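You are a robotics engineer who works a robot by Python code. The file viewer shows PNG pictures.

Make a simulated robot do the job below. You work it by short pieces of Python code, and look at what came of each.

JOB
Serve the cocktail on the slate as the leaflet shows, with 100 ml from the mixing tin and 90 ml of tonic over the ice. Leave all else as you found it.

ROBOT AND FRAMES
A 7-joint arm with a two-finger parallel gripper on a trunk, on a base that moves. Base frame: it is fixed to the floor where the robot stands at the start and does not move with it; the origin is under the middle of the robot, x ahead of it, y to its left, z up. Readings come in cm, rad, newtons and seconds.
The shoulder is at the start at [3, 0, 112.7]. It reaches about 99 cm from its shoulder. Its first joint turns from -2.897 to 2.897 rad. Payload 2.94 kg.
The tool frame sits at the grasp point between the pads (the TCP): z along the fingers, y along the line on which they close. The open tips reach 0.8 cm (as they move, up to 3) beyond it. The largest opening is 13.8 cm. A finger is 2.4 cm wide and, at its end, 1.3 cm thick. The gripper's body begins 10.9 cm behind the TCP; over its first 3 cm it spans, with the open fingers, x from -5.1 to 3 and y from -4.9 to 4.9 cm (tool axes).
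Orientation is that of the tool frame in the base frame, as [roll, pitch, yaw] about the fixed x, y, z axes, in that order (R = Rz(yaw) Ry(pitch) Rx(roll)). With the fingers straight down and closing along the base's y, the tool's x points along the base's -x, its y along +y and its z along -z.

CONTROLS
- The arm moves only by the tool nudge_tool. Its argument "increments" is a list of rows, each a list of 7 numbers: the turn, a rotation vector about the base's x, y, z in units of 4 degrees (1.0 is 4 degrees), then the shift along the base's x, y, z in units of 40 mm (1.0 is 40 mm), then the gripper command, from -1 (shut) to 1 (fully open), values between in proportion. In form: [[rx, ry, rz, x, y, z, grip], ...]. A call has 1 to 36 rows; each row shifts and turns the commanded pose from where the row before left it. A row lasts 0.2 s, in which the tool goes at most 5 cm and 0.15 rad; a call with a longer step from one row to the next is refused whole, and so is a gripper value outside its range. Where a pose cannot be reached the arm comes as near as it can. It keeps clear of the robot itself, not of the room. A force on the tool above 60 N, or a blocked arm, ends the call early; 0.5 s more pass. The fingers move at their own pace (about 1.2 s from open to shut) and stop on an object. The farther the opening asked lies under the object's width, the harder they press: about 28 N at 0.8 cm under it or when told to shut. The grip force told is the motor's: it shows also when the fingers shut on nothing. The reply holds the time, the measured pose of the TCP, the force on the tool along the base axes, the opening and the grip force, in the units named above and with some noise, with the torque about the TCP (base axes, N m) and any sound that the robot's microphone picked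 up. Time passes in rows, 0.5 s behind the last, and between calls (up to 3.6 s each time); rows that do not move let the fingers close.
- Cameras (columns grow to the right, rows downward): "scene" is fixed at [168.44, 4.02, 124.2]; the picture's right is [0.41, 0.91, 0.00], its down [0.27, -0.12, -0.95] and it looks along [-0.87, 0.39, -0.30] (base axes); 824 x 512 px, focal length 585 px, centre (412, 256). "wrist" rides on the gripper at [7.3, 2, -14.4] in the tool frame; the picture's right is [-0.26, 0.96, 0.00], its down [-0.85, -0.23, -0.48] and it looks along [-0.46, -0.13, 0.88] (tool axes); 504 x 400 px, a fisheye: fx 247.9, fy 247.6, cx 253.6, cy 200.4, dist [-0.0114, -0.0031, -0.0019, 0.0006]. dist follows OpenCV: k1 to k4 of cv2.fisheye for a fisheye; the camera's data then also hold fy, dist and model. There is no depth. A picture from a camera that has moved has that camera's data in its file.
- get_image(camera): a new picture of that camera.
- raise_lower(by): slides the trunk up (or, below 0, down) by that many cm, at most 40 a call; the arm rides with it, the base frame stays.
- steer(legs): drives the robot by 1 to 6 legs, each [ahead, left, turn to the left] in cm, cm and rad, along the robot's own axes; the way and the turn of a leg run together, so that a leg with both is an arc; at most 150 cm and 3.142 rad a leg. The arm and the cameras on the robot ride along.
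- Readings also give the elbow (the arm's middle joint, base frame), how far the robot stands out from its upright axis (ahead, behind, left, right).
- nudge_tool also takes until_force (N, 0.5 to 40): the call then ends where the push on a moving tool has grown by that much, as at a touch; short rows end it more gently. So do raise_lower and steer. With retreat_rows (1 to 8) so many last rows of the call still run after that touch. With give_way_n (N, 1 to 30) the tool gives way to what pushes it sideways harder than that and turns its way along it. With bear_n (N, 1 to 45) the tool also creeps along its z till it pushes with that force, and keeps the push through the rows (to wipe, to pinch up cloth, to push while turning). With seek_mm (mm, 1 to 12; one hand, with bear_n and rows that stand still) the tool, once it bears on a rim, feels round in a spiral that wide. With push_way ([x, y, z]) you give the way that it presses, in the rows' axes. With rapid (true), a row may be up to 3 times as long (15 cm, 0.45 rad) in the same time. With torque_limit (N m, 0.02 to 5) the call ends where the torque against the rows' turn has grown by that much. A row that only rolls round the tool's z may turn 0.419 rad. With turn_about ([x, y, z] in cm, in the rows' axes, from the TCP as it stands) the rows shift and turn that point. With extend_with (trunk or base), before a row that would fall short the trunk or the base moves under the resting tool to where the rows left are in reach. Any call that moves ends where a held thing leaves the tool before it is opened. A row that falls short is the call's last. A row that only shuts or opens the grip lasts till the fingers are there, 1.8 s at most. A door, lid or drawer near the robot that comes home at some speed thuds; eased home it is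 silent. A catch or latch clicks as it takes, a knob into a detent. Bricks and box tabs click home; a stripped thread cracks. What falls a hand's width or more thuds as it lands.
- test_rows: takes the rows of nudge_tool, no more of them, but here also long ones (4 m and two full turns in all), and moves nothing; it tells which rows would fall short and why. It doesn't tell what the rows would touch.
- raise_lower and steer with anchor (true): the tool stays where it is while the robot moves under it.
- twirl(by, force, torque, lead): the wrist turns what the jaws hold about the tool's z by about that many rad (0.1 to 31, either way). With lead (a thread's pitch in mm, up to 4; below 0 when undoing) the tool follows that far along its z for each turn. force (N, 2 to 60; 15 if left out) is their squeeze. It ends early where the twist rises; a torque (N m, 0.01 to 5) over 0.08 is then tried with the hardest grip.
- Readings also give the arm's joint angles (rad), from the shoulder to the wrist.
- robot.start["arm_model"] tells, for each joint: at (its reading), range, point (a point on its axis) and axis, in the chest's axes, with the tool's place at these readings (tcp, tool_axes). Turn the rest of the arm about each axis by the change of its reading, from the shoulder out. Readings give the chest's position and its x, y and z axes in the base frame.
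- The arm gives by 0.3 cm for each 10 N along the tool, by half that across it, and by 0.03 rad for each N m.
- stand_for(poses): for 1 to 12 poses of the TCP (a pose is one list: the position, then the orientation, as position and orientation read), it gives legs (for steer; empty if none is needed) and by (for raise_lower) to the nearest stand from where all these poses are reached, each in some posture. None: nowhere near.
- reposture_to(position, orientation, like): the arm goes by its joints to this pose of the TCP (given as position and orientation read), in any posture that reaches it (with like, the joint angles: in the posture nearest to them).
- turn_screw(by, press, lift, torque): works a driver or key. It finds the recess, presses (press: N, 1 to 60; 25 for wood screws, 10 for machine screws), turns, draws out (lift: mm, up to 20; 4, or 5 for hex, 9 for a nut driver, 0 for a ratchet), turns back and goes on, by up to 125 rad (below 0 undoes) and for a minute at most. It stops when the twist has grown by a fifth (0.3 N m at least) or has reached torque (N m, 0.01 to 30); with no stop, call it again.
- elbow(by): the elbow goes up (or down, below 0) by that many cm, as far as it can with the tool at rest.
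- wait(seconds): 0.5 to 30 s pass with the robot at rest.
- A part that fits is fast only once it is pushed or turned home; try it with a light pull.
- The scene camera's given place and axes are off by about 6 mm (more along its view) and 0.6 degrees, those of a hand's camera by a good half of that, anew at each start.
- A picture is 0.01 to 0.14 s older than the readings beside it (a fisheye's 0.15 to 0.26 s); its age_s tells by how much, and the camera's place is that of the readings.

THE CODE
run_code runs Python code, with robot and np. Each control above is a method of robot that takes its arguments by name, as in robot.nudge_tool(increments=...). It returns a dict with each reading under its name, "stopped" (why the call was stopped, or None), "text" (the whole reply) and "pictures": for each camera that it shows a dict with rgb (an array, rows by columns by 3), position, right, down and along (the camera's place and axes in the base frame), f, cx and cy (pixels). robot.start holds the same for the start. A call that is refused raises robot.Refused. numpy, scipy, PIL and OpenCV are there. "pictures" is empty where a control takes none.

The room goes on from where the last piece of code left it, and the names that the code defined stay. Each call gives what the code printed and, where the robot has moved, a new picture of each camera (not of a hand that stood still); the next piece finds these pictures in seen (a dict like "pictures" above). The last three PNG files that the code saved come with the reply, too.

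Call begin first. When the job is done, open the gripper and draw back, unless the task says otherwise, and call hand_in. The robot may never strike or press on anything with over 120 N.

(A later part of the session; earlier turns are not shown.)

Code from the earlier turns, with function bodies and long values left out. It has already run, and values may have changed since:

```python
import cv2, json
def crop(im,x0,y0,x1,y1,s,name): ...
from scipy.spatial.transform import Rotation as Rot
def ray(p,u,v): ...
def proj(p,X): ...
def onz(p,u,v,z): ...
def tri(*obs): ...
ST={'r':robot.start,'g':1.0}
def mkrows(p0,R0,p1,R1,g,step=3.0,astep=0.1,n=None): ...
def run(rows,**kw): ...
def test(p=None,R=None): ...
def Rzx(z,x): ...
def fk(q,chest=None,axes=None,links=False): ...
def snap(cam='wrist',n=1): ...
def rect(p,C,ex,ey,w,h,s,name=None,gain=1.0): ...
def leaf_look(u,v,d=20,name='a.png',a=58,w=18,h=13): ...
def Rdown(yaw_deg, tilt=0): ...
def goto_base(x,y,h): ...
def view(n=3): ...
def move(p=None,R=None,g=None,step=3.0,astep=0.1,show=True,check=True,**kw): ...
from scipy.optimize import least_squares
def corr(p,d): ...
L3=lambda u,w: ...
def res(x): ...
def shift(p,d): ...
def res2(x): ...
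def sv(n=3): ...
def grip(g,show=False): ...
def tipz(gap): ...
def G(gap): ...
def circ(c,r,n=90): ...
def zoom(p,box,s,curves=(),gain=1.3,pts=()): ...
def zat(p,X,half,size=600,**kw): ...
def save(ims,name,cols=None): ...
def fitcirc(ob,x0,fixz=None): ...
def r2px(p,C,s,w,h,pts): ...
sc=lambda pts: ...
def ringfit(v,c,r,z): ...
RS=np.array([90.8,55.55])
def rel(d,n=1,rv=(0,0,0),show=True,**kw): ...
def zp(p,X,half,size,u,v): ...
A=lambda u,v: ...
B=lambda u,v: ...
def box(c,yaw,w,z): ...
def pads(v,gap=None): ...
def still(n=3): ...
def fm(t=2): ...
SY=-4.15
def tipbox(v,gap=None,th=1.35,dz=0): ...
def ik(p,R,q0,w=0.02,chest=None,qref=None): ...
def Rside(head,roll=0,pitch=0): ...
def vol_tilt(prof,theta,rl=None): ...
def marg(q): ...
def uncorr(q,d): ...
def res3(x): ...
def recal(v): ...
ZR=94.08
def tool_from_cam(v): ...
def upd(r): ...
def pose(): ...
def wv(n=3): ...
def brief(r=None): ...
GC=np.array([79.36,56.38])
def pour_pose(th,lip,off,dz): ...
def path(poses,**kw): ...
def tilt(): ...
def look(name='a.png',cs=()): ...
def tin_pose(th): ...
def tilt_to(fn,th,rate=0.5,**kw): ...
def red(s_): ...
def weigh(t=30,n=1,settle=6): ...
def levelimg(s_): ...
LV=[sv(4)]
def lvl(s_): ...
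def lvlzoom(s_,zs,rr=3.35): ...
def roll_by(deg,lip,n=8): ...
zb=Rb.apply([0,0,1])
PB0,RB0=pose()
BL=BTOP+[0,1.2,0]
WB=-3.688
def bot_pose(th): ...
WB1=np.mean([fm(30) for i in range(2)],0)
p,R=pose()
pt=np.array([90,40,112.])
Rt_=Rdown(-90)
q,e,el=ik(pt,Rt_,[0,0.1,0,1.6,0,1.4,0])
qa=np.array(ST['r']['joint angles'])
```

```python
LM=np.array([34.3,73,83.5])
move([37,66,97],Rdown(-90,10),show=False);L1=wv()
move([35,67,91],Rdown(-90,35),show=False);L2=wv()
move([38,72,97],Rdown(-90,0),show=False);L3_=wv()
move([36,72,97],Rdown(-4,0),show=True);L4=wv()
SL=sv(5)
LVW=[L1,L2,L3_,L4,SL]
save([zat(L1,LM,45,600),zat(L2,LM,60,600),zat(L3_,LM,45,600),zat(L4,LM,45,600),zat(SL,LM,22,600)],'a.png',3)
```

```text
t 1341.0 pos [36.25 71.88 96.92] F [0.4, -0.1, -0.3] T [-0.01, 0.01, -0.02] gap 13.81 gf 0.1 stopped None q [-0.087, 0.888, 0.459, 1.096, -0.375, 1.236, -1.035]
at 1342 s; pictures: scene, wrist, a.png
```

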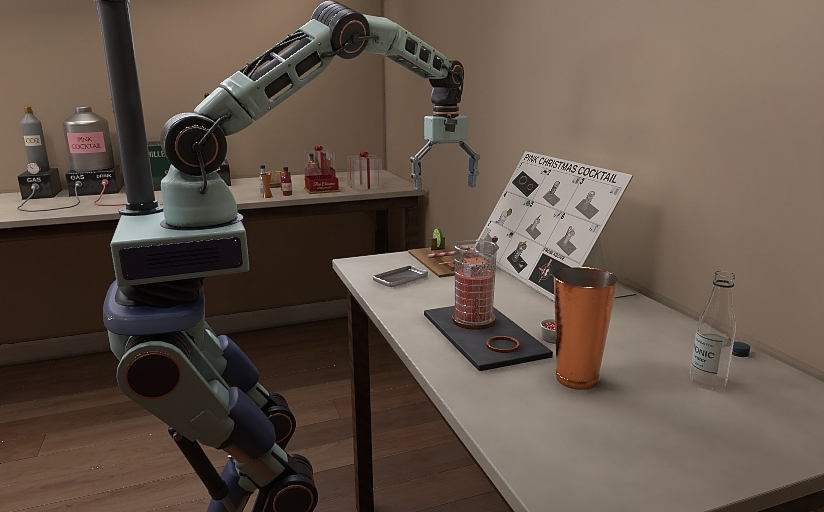

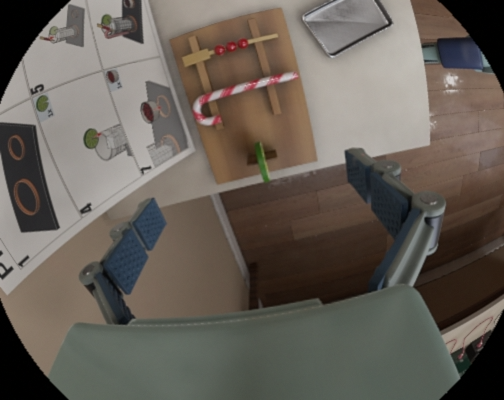

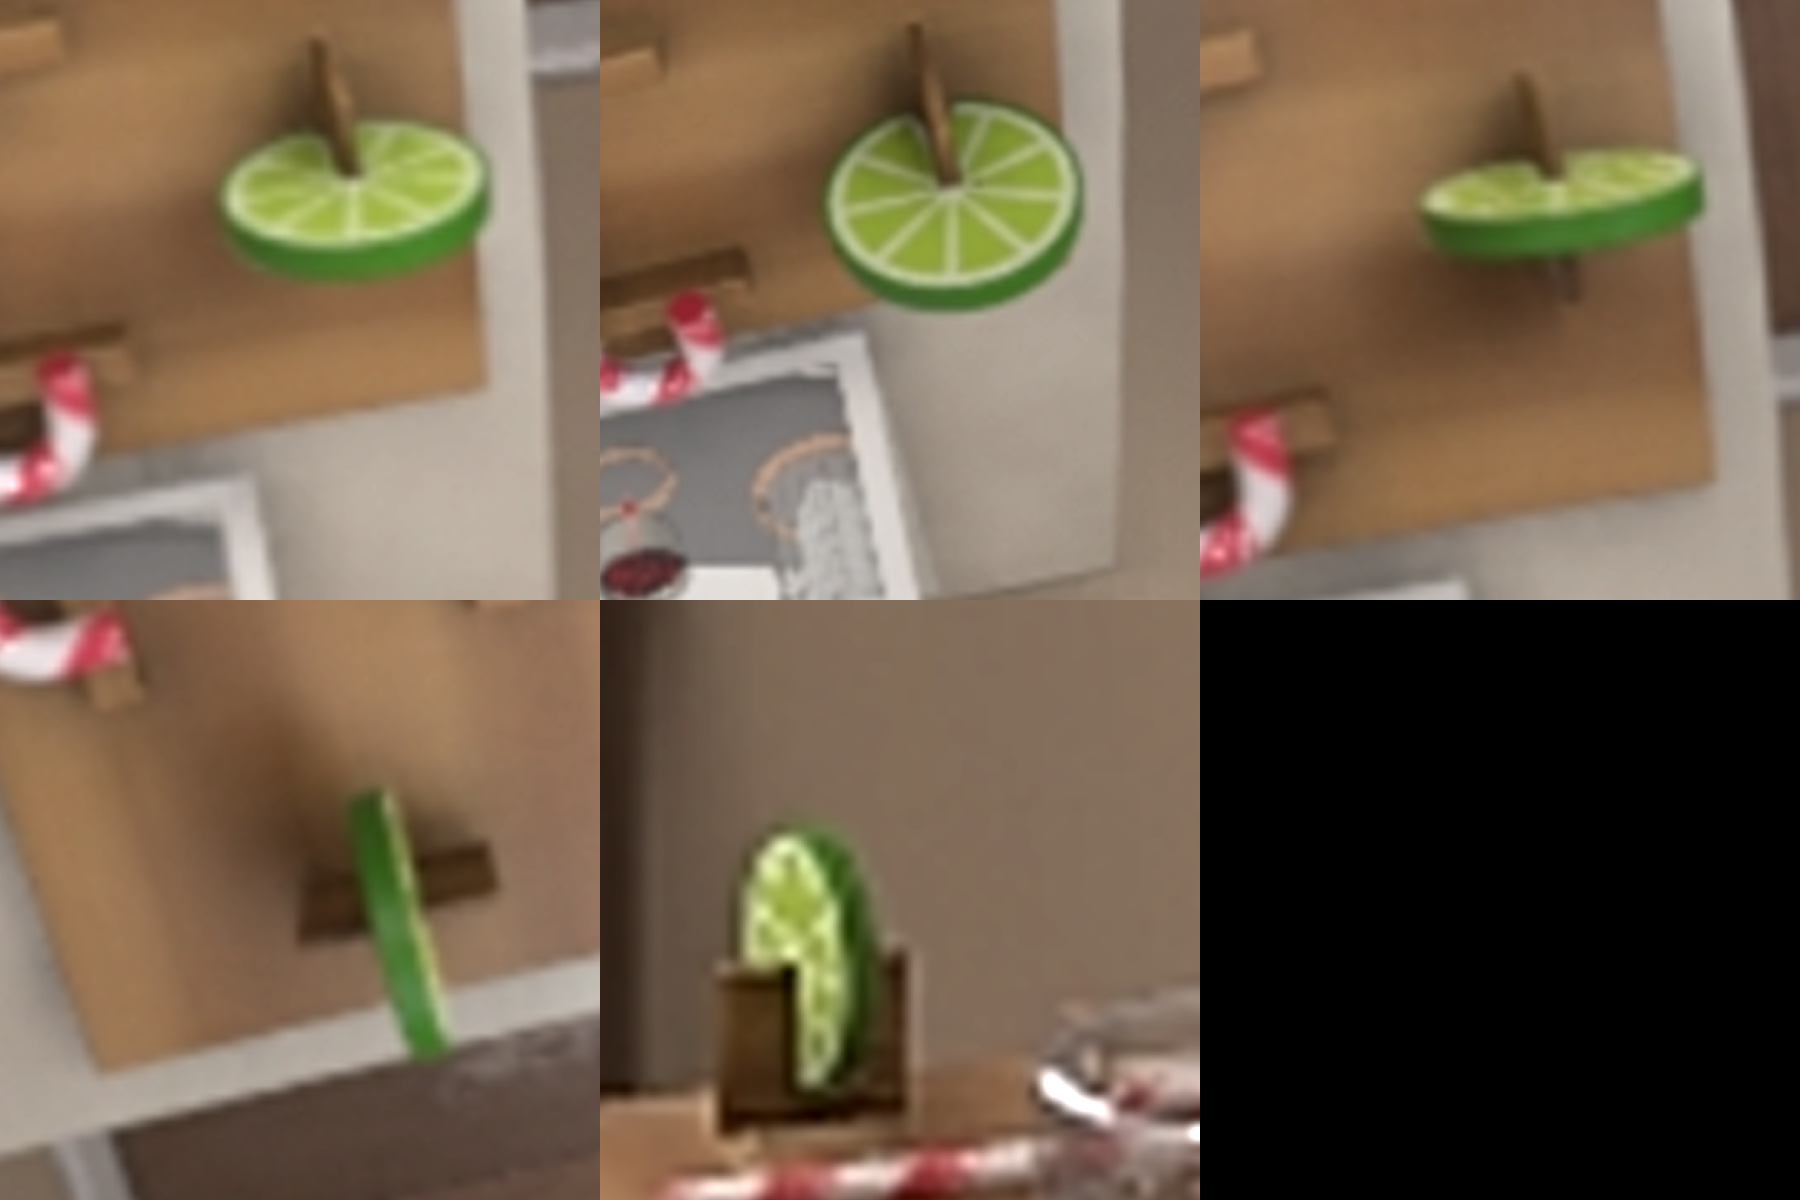

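```python
print(tri(zp(L1,LM,45,600,350,187),zp(L2,LM,60,600,350,195),zp(L3_,LM,45,600,352,190)))
def hull_of(v,X,half):
    u,w=proj(v,X)[0];x0,y0=int(u)-half,int(w)-half;o=zoom(v,(x0,y0,x0+2*half,y0+2*half),4,gain=1).astype(float)
    m=((o[...,1]-o[...,0]>-2)&(o[...,1]-o[...,2]>22)).astype(np.uint8)
    n,lab,st,_=cv2.connectedComponentsWithStats(m);k=1+st[1:,4].argmax();P=np.argwhere(lab==k)[:,::-1]/4+[x0,y0];return P
DIRS=np.array([[np.cos(a),np.sin(a)] for a in np.linspace(0,2*np.pi,24,endpoint=False)])
def disc(x,n=80):
    c=x[:3];R=Rot.from_euler('xz',[x[4],x[3]],degrees=True);tt=np.linspace(0,2*np.pi,n)
    return np.vstack([R.apply(np.c_[x[5]*np.cos(tt),np.full(n,s*x[6]/2),x[5]*np.sin(tt)])+c for s in(-1,1)])
def fitdisc(views,x0,half=70):
    H=[(v,(hull_of(v,x0[:3],half)@DIRS.T).max(0)) for v in views]
    s=least_squares(lambda x:np.concatenate([(proj(v,disc(x))@DIRS.T).max(0)-h for v,h in H]),x0,loss='soft_l1',f_scale=0.5);print(s.x,np.std(s.fun));return s.x
LX=fitdisc([L1,L3_,L4],np.array([33.5,72.7,82.7,-4,0,2.6,0.7]),40)
save([zat(v,LX[:3],40,500,curves=[disc(LX)]) for v in (L1,L2,L3_,L4)]+[zat(SL,LX[:3],20,500,curves=[disc(LX,30)]),rect(L2,LX[:3]-Rot.from_euler('z',LX[3],degrees=True).apply([0,LX[6]/2,0]),Rot.from_euler('z',LX[3],degrees=True).apply([1,0,0]),[0,0,1],8,8,62.5,gain=1.3)],'a.png',3)
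```

```text
(array([32.878, 71.445, 82.304]), [0.03, 0.06, 0.04])
[32.783 71.665 82.284 -3.529 -2.555  2.569  0.536] 0.5002823954399505
at 1342 s; pictures: a.png
```

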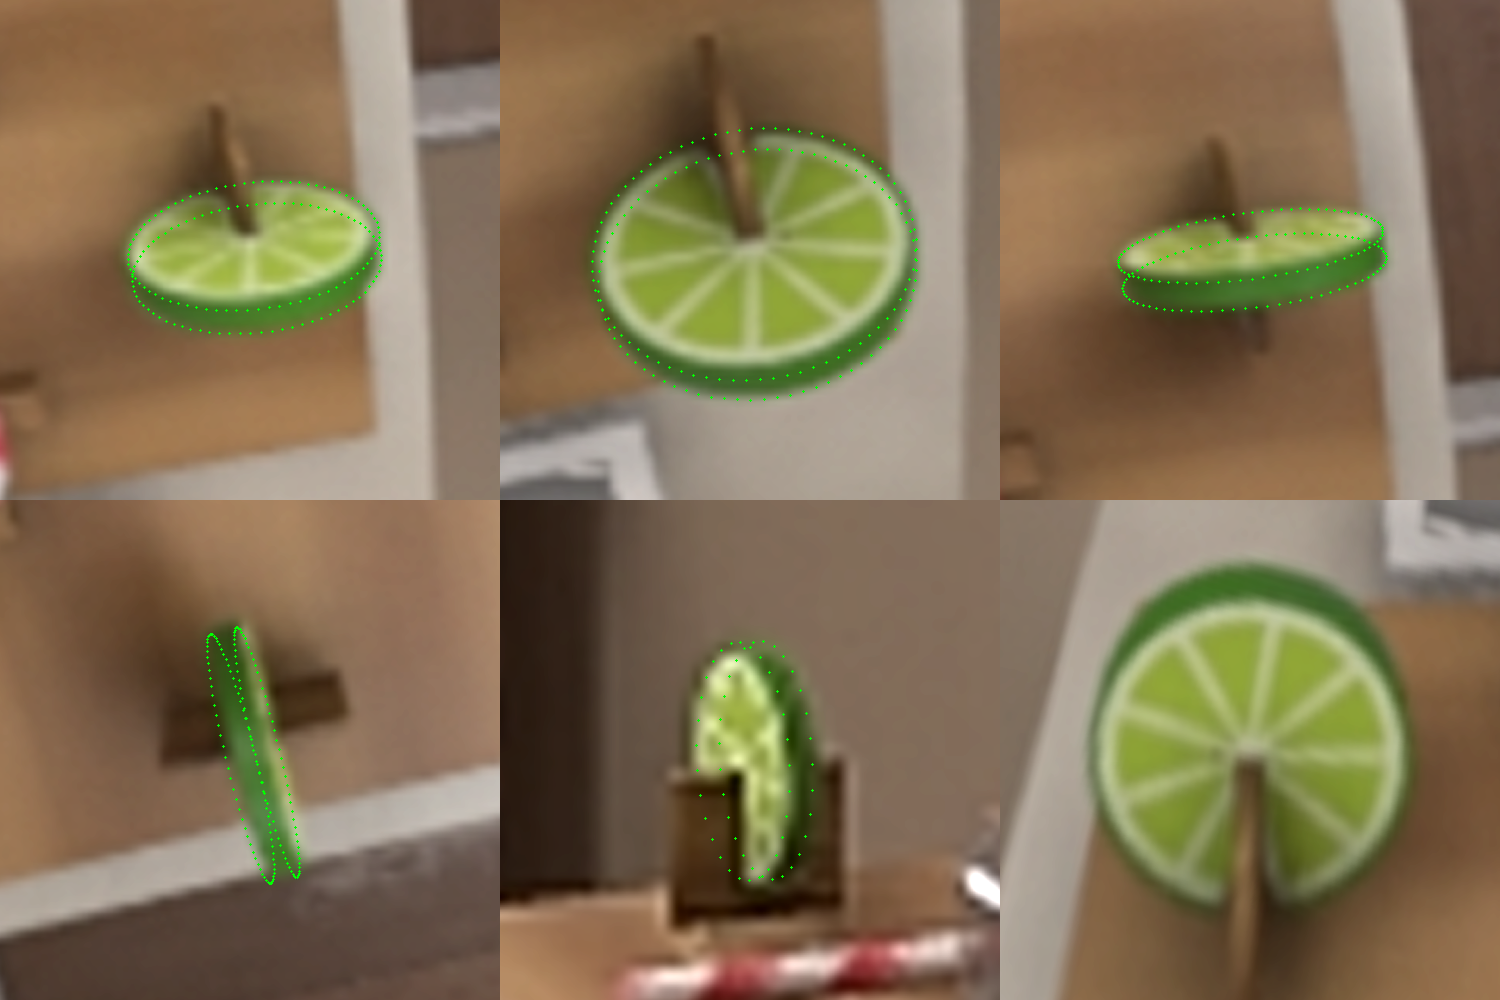

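```python
RL=Rdown(-4.15)
move([50,62,104],RL,show=False)
move([76,57,104],RL,show=False);G1=wv()
move([83,56,101],RL,show=False);G2=wv()
move([80,56,102],Rdown(-94.15),show=False);G3=wv()
move([80,60,102],Rdown(-94.15),show=False);G4=wv()
def rimimg(v,c=None,z=None):
    c=GC if c is None else c;z=ZR if z is None else z
    o=rect(v,[*c,z],[1,0,0],[0,1,0],10,10,60,gain=1.3)
    for a in np.linspace(0,2*np.pi,48): cv2.circle(o,(int(round(300+3.83*60*np.cos(a))),int(round(300+3.83*60*np.sin(a)))),1,(0,255,0),-1)
    return o
save([rimimg(v) for v in (G1,G2,G3,G4)],'a.png',2)
for v in (G1,G3,G4): print(ringfit(v,RS,2.63,79.4))
```

```text
[90.795 55.414  2.644]
[90.751 55.708  2.65 ]
[90.734 55.612  2.642]
at 1353 s; pictures: scene, wrist, a.png
```

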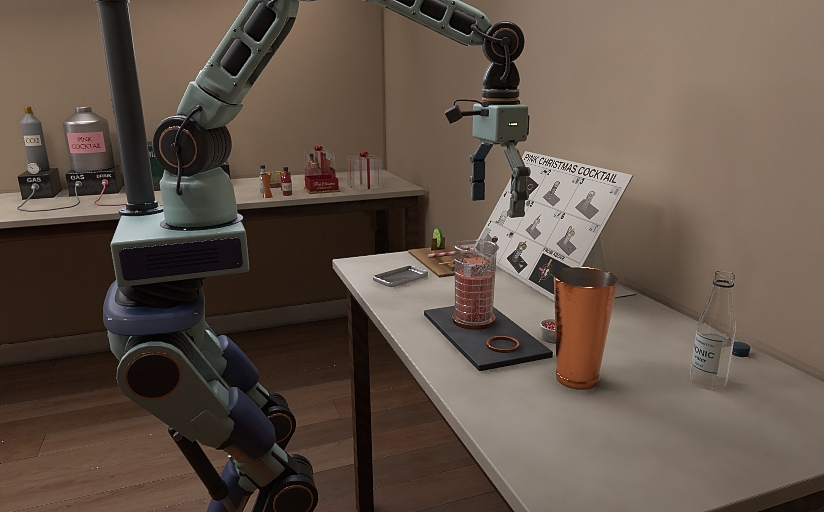

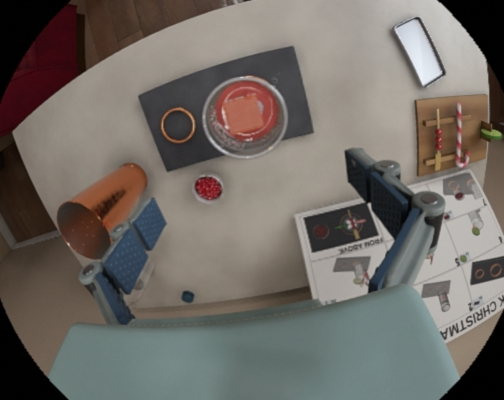

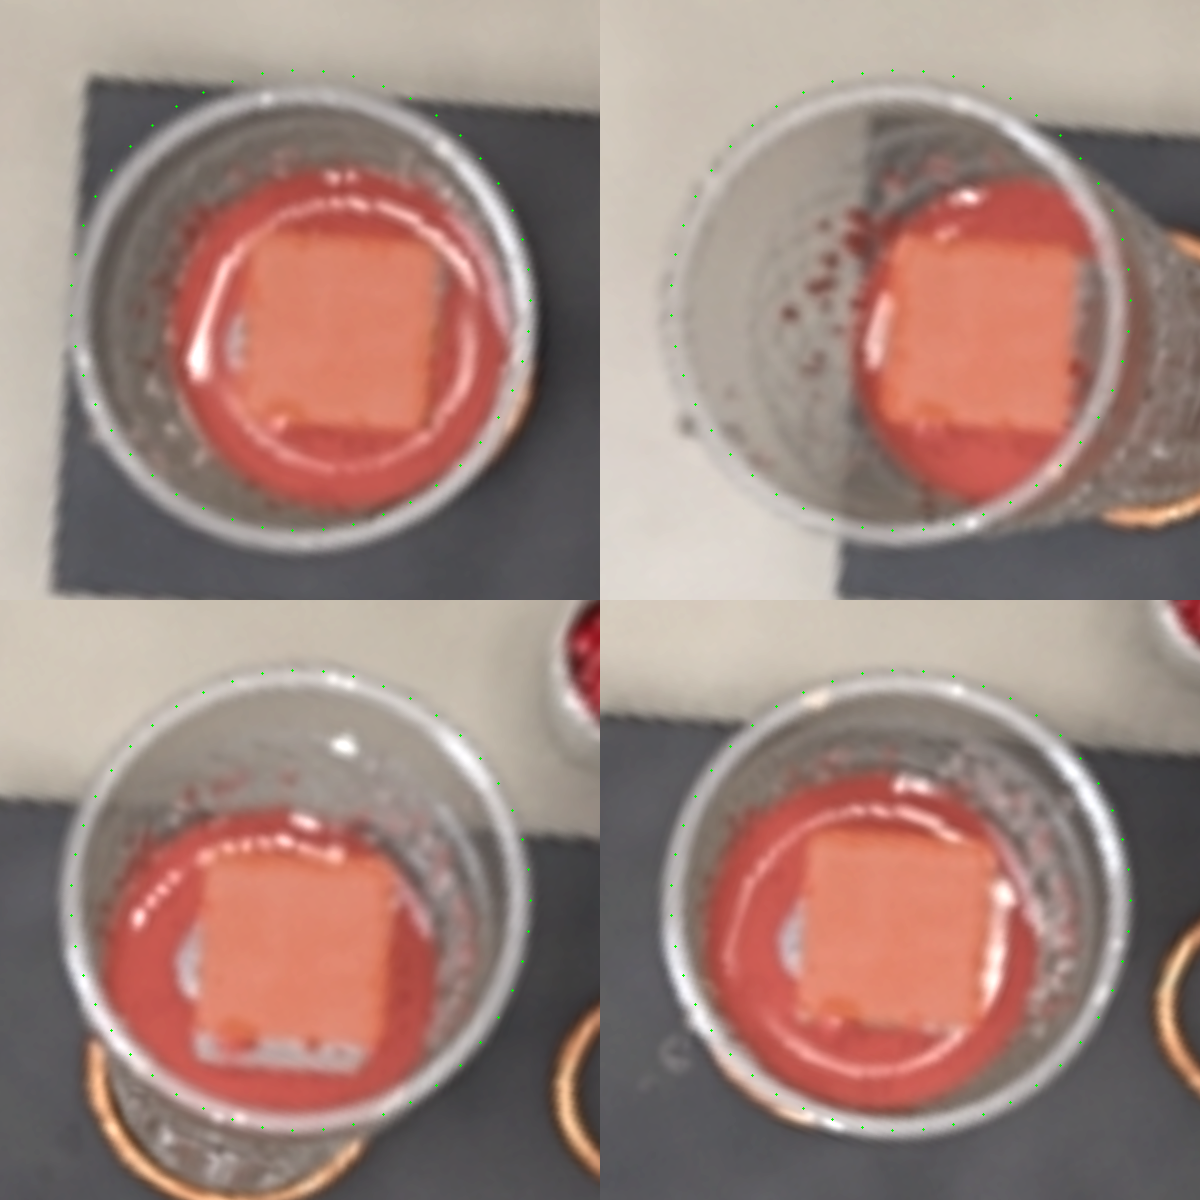

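```python
def fine(p,R,tol=0.08,atol=0.25,n=3,step=0.5):
    for i in range(n):
        p1,R1=pose()
        if np.linalg.norm(p1-p)<tol and np.degrees((R1*R.inv()).magnitude())<atol: break
        move(p,R,step=step,show=False,check=False)
    p1,R1=pose();print('err',p1-p,np.degrees((R1*R.inv()).as_rotvec()))
move([60,60,104],RL,g=G(3.2),show=False)
move([36,70,97],RL,show=False)
PL=np.array([32.82,71.62,85.62])
move(PL+[0,0,4.5],RL,step=2,show=False);La=wv()
LXa=fitdisc([La,L4,L1],LX,35)
move(PL,RL,step=0.8,show=False);fine(PL,RL)
Lb=wv();SLb=sv(4)
save([zat(La,LX[:3],45,600,curves=[disc(LX)]),zat(Lb,LX[:3],55,600,curves=[disc(LX)]+pads(Lb)),zat(SLb,LX[:3]+[0,0,2],25,600,curves=pads(Lb))],'a.png')
```

```text
[32.805 71.566 82.455 -2.773 -2.631  2.552  0.504] 0.5261419257219074
err [ 0.094 -0.178 -0.061] [-0.171 -0.387 -0.298]
at 1364 s; pictures: scene, wrist, a.png
```

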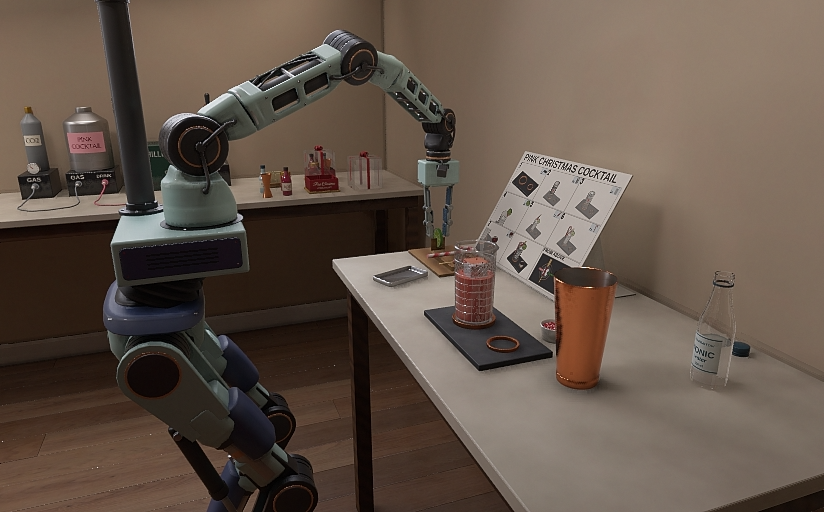

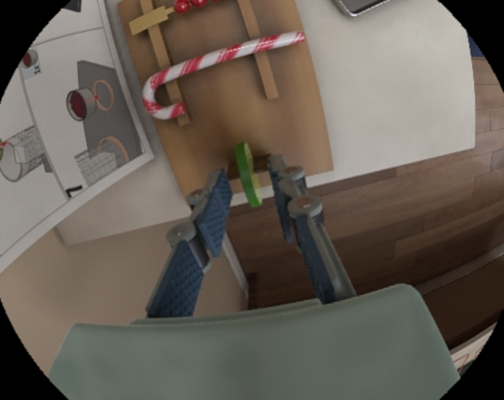

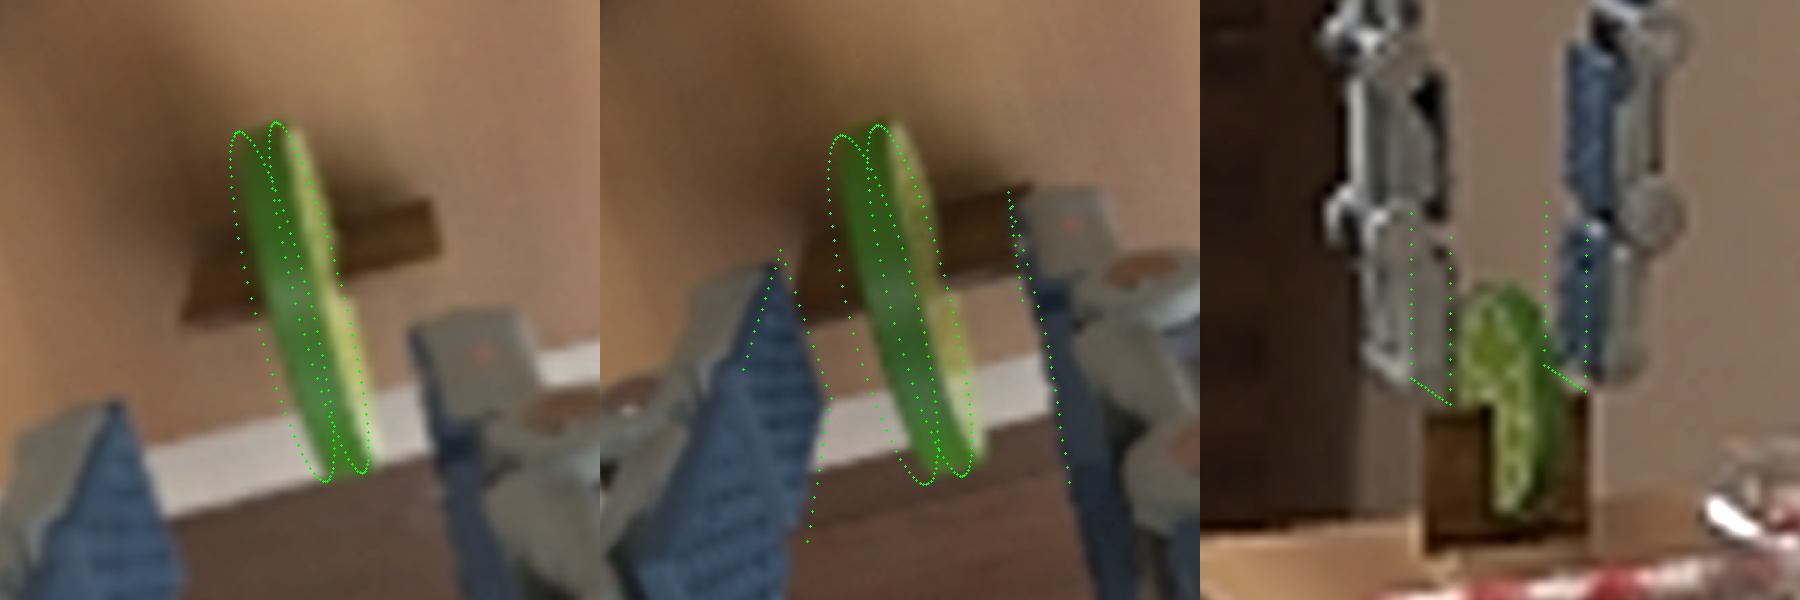

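```python
grip(G(1.3));r=grip(G(0.1));print(r['finger_gap'],r['gripper_force']);fm(1)
r=still(4);print(r['finger_gap'],r['gripper_force'])
Lc=wv();PL0,RL0=pose()
rel([0,0,0.6],3,show=False);Ld=wv(2)
rel([0,0,3.4],10);Le=wv();SLe=sv(4)
save([zoom(v,(200,125,300,225),5) for v in (Lc,Ld,Le)]+[zat(SLe,LX[:3]+[0,0,3],25,500)],'a.png',2)
```

```text
0.71 27.9
mean F [-0.02, -0.01, -0.04] gap 0.71 gf 27.7 pos [32.73, 71.59, 85.62]
0.71 28.0
t 1371.6 pos [32.9  71.53 89.62] F [-0.6, 0.0, -0.2] T [-0.01, 0.0, 0.0] gap 0.71 gf 28.2 stopped None q [-0.162, 0.988, 0.41, 1.115, -0.386, 1.115, -0.965]
at 1372 s; pictures: scene, wrist, a.png
```

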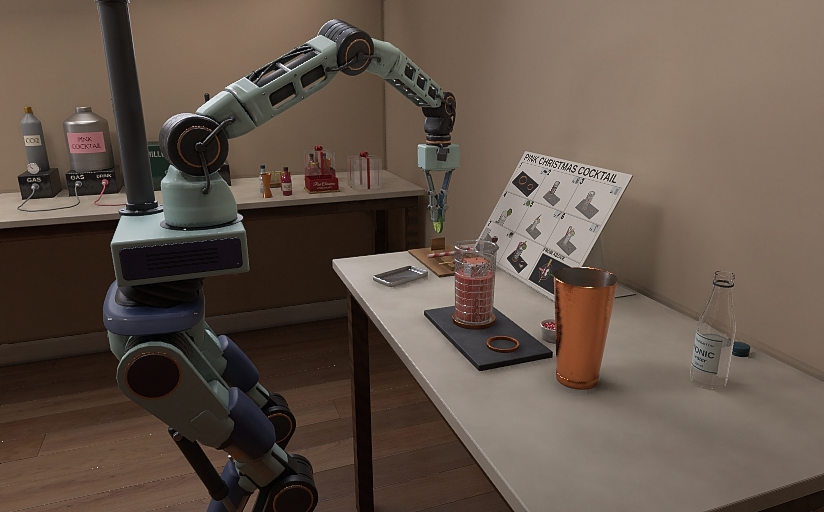

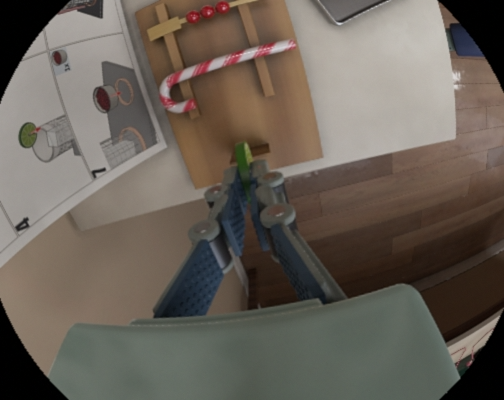

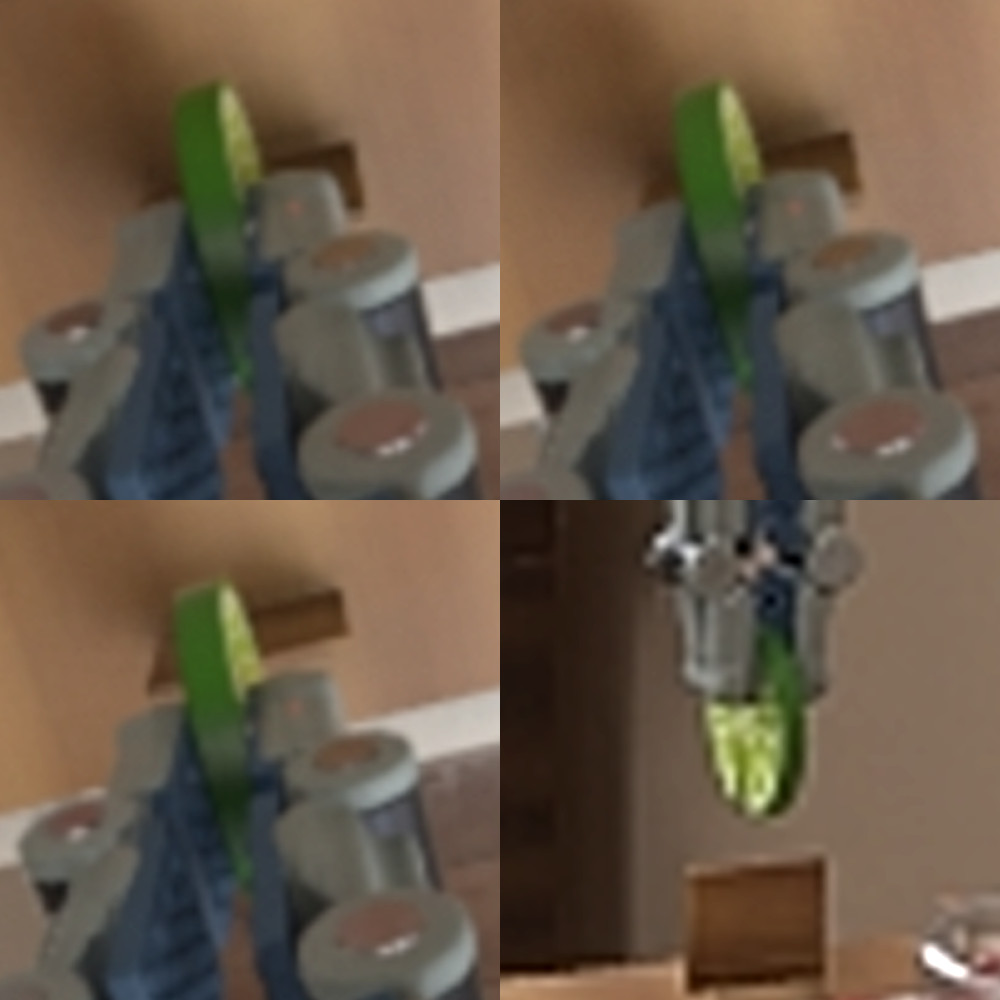

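```python
H=[(v,(hull_of(v,LX[:3],50)@DIRS.T).max(0)) for v in (Lb,La,L4)]
def f_(x): return np.concatenate([(proj(v,disc([x[0],x[1+i],x[4],x[5],x[6],2.55,0.66]))@DIRS.T).max(0)-h for i,(v,h) in enumerate(H)])
s_=least_squares(f_,[32.8,71.5,71.5,71.5,82.3,-4,0],loss='soft_l1',f_scale=0.5);print(s_.x,np.std(s_.fun))
LT=RL0.inv().apply(np.array([s_.x[0],s_.x[1],s_.x[4]])-PL0);print(LT);LT[1]=0
EX=np.array([np.cos(np.radians(SY)),np.sin(np.radians(SY)),0]);EY=np.array([-EX[1],EX[0],0])
GC2=np.array([79.3,56.15])
move([36,68,101],RL,step=2,show=False)
move([66,58,103],RL,step=2.5,show=False)
tgt=np.array([*GC2,ZR+0.17])+EX*3.72-RL.apply(LT);print(tgt)
move(tgt+[0,0,5.5],RL,step=2,show=False)
move(tgt+[0,0,3.0],RL,step=0.8,show=False);fine(tgt+[0,0,3.0],RL)
Lf=wv();SLf=sv(5)
def limeh(v): return disc([*(v['tp']+v['tR'].apply(LT)),SY,0,2.55,0.7])
save([rimimg(Lf,GC2),zat(SLf,tgt,25,600,curves=[circ([*GC2,ZR],3.72)]),zoom(Lf,(200,125,300,225),6,[limeh(Lf),circ([*GC2,ZR],3.72,200)])],'a.png')
```

```text
[32.662 71.567 71.617 71.635 81.96  -3.247 -0.464] 0.49398133041965164
[-0.272 -0.105  3.588]
[83.281 55.861 97.838]
err [ 0.028 -0.062  0.179] [ 0.048  0.094 -0.231]
at 1382 s; pictures: scene, wrist, a.png
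```

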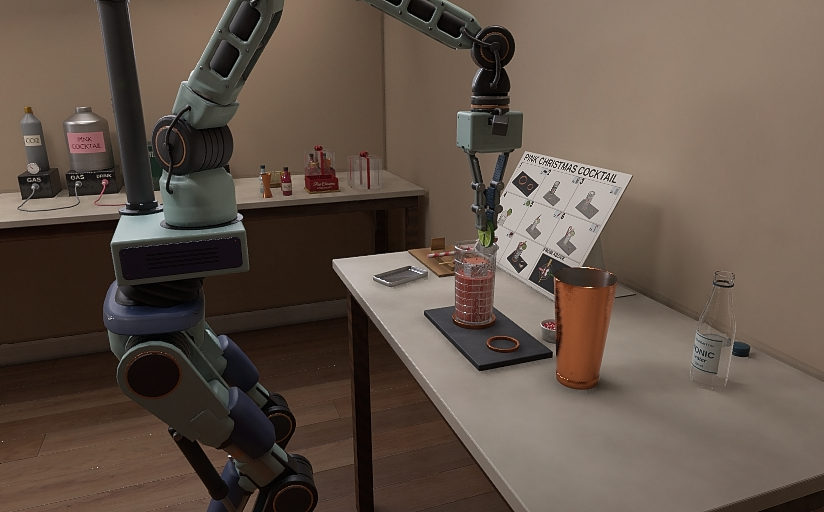

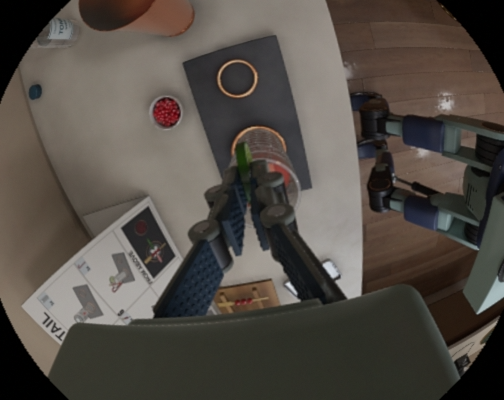

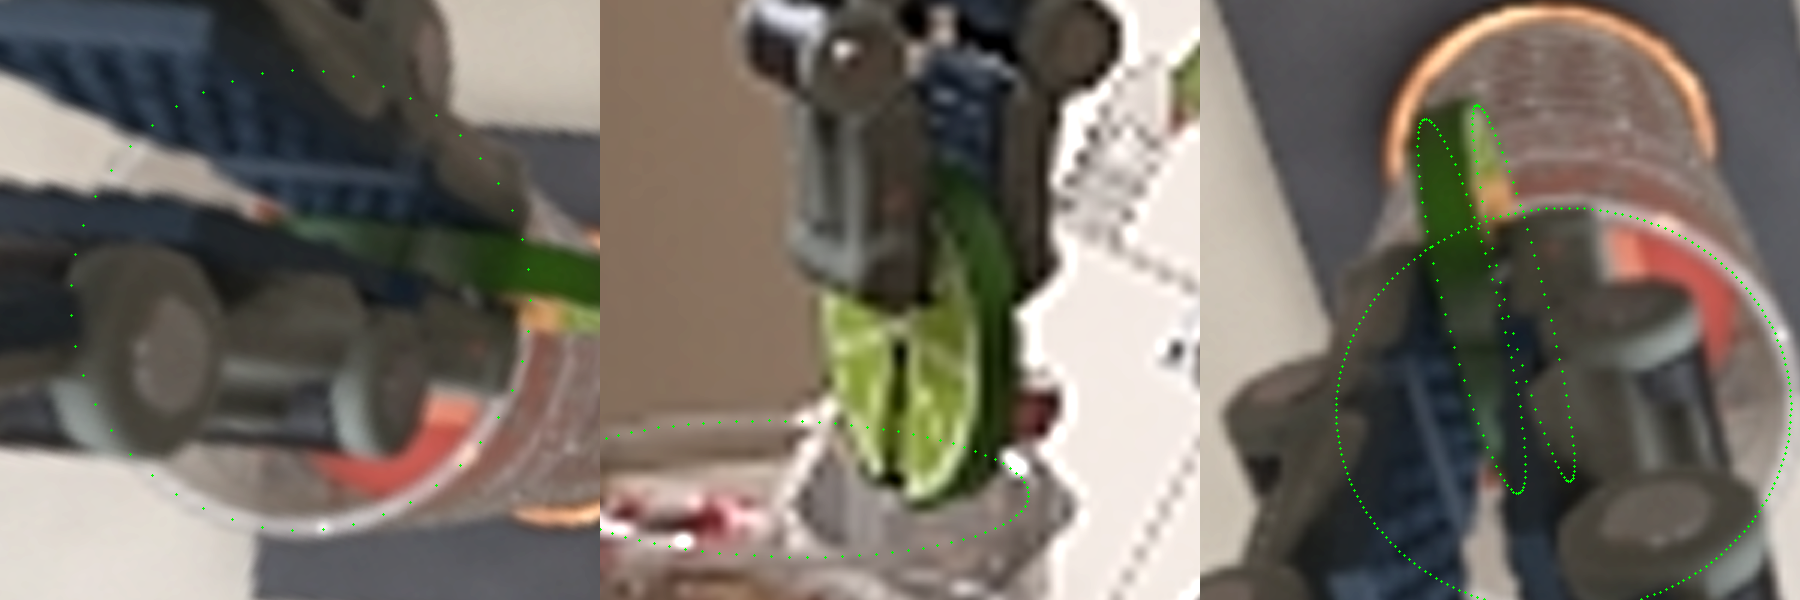

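```python
LT=np.array([-0.07,0,3.23]);tgt=np.array([83.15,55.82,ZR+0.17+3.23])
move(tgt+[0,0,3.3],RL,step=0.3,show=False);fine(tgt+[0,0,3.0],RL,0.06)
ims=[]
for dz in (2.2,1.5,0.8):
    r=move(tgt+[0,0,dz],RL,step=0.15,show=False,until_force=2.0);f=fm(3);print(pose()[0]-tgt)
    ims.append(zat(sv(3),tgt-[0,0,2],25,600))
    if r['stopped'] or np.linalg.norm(f)>0.7: break
save(ims,'a.png')
```

```text
err [ 0.045 -0.033 -0.026] [-0.052  0.19  -0.252]
mean F [-0.12, -0.19, -0.19] gap 0.71 gf 28.5 pos [82.86, 56.07, 99.65]
[-0.026  0.196  2.219]
mean F [-0.2, 0.05, -0.36] gap 0.71 gf 27.6 pos [82.89, 55.74, 98.9]
[-0.079 -0.172  1.436]
mean F [-0.07, 0.09, 0.0] gap 0.71 gf 27.8 pos [83.01, 55.91, 98.38]
[0.01  0.002 0.703]
at 1398 s; pictures: scene, wrist, a.png
```

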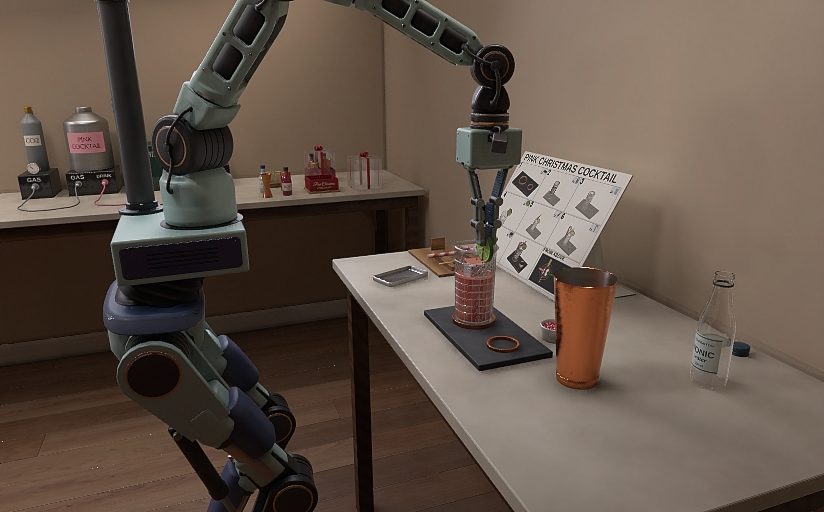

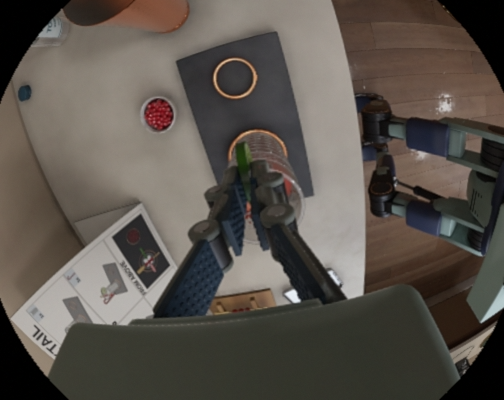

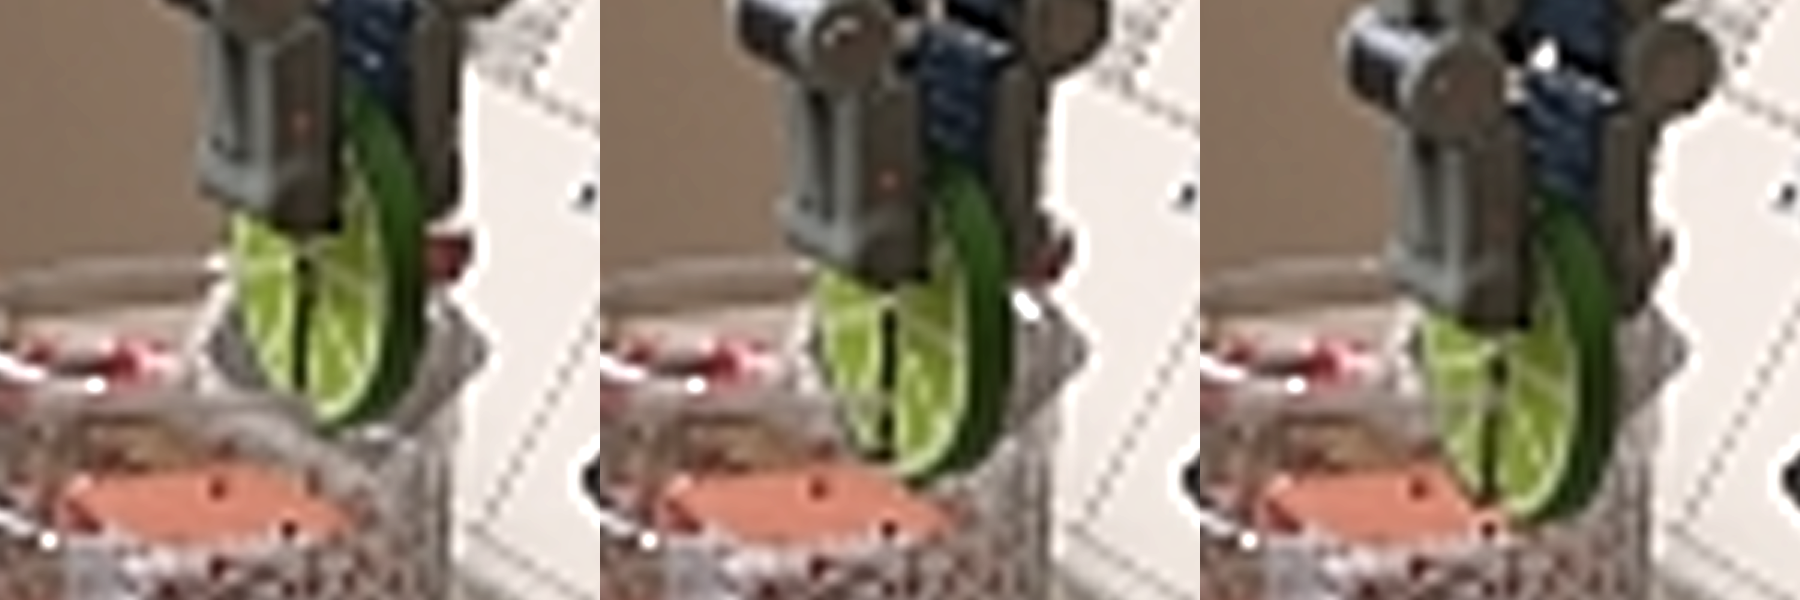

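```python
r=rel([0,0,-1.1],14,until_force=1.5);f=fm(3);print(pose()[0]-tgt)
Lg=wv();SLg=sv(4)
save([zat(SLg,tgt-[0,0,2],25,700),zoom(Lg,(200,125,300,225),7)],'a.png')
```

```text
t 1399.3 pos [83.13 55.76 98.  ] F [0.0, -0.9, -1.3] T [-0.05, -0.01, 0.03] gap 0.71 gf 27.9 stopped stopped in row 6: the force on the tool changed by as much as was asked; the commanded pose now lies on the row's line, as far along as the tool got q [0.815, 0.606, 0.389, 1.553, -0.257, 1.038, -1.904]
mean F [-0.53, -0.07, -0.27] gap 0.69 gf 27.9 pos [82.92, 55.92, 97.8]
[-0.029 -0.059  0.534]
at 1403 s; pictures: scene, wrist, a.png
```

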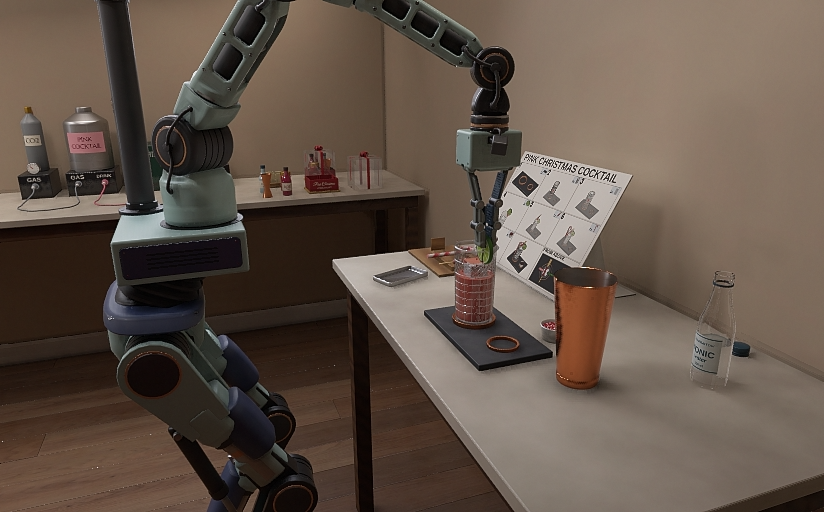

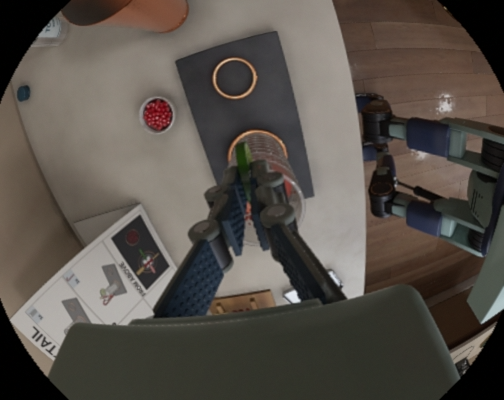

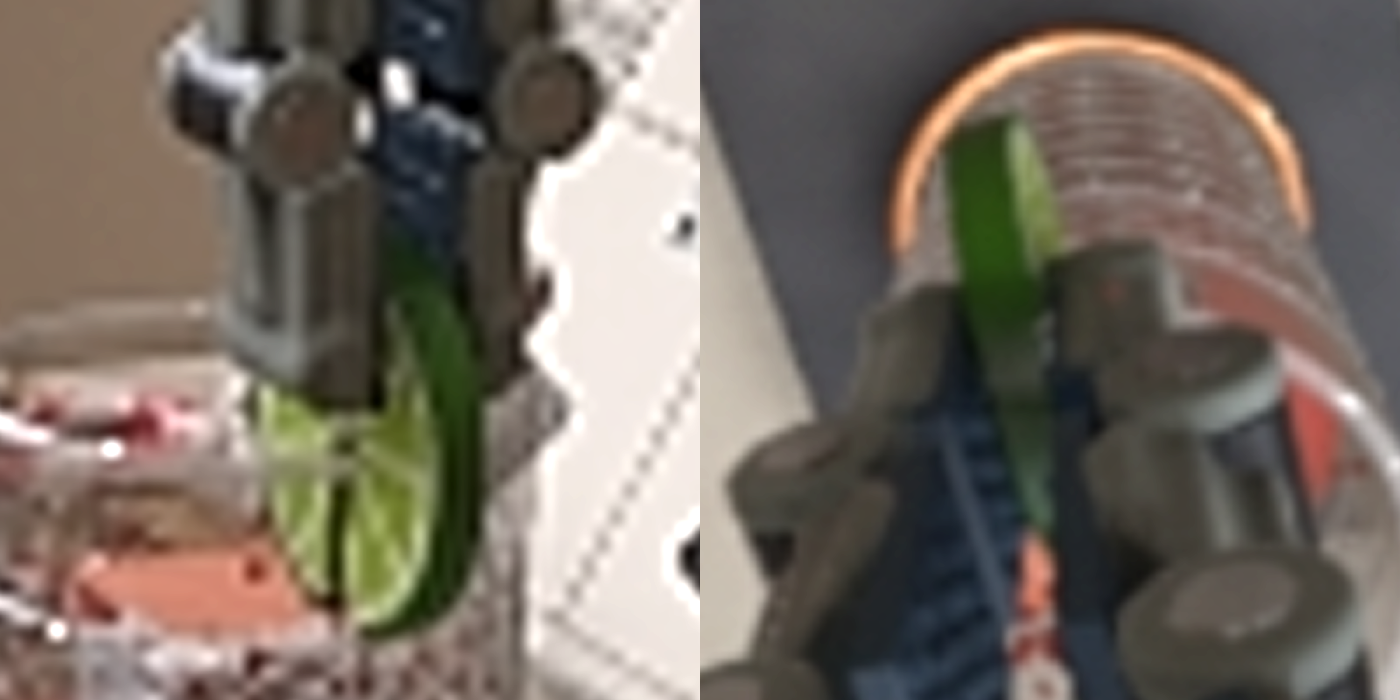

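```python
for i in range(6):
    dx=-0.03 if f[0]<-0.4 else 0.03 if f[0]>0.4 else 0
    rel([dx,0,-0.13],2,show=False);f=fm(3);print(pose()[0]-tgt)
    if f[2]>0.5 or np.linalg.norm(f)>2.5: break
Lg=wv();SLg=sv(4)
save([zat(SLg,tgt-[0,0,2],25,700),zoom(Lg,(200,125,300,225),7)],'a.png')
```

```text
mean F [-1.15, 0.3, 0.04] gap 0.74 gf 27.9 pos [82.97, 56.05, 97.79]
[-0.152 -0.026  0.28 ]
mean F [-0.42, 0.1, -0.15] gap 0.71 gf 28.1 pos [82.96, 56.08, 97.81]
[0.077 0.125 0.261]
mean F [0.14, 0.33, 1.92] gap 0.71 gf 28.1 pos [82.94, 55.96, 97.5]
[-0.018  0.086  0.151]
at 1414 s; pictures: scene, wrist, a.png
```

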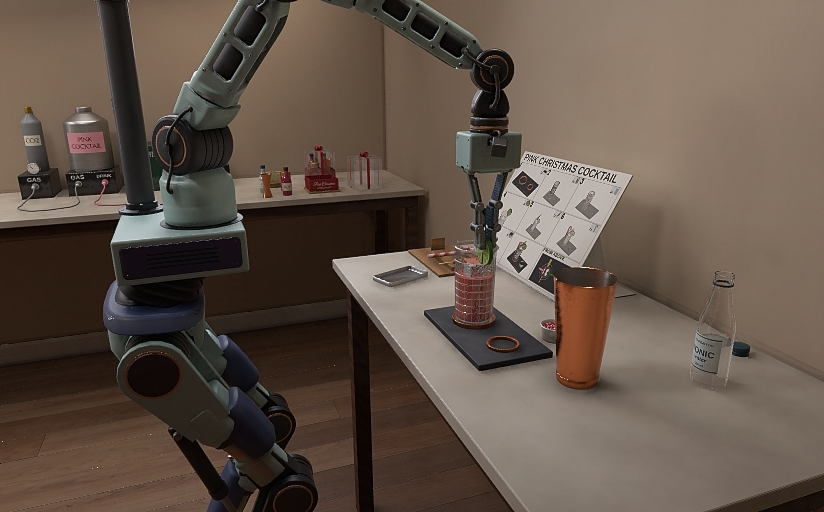

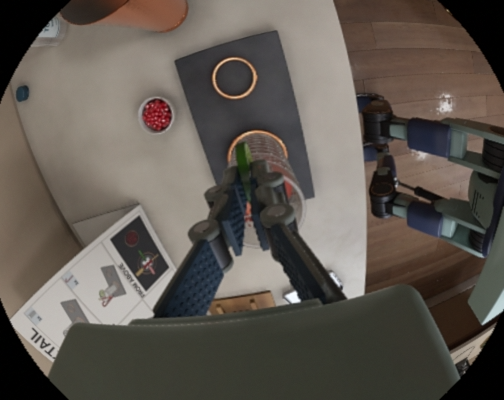

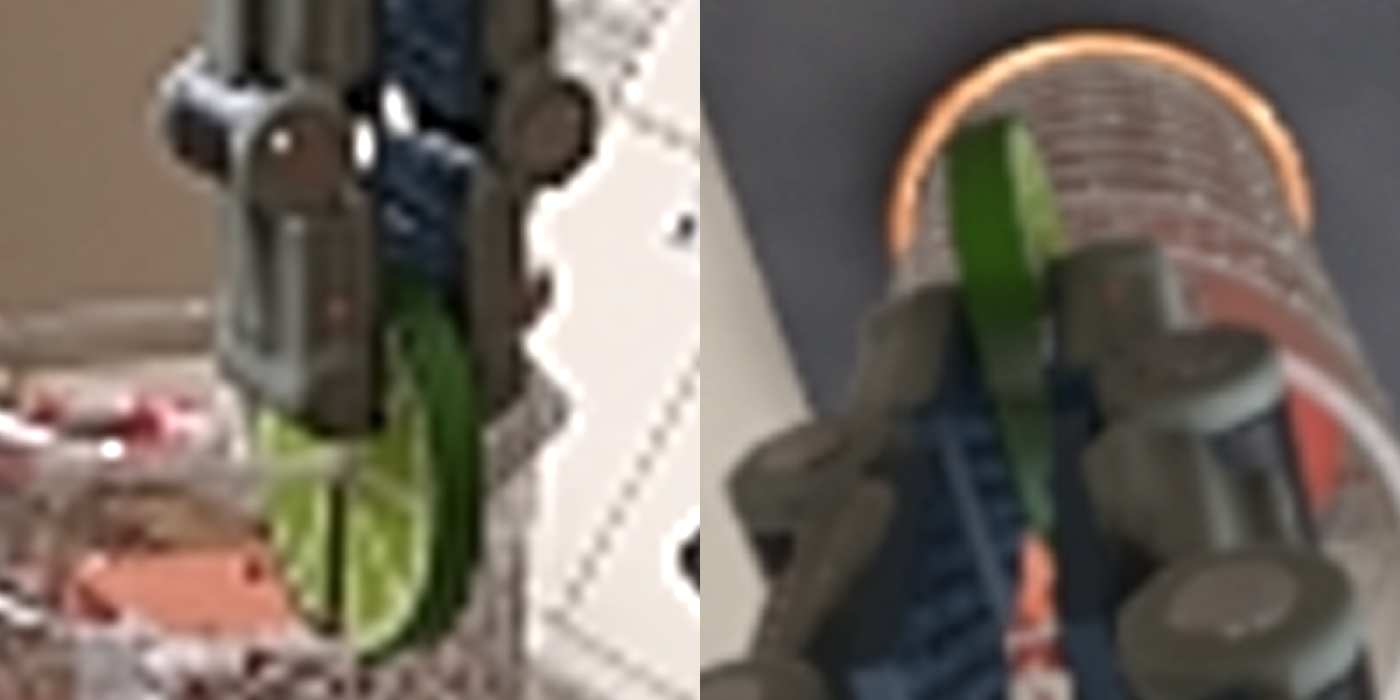

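```python
grip(G(1.7));fm(1)
rel([0,0,1.0],4,show=False);grip(G(3))
rel([0,0,4],5,show=False)
move([80,58,105],Rdown(-94.15),g=G(8),show=False);G5=wv();SLh=sv(4)
move([50,68,100],Rdown(-94.15),g=1,show=False)
move([48,74,92],Rdown(-94.15),show=False);K1=wv()
move([46,68,89],Rdown(-94.15,15),show=False);K2=wv()
save([rimimg(G5,GC),zat(SLh,[*GC,92],35,600)],'a.png')
save([rect(v,[45,72,80.5],[1,0,0],[0,1,0],16,18,50,gain=1.3) for v in (K1,K2)],'b.png')
```

```text
mean F [-0.09, 0.3, 0.06] gap 1.7 gf 0.0 pos [83.02, 55.92, 97.5]
at 1428 s; pictures: scene, wrist, a.png, b.png
```

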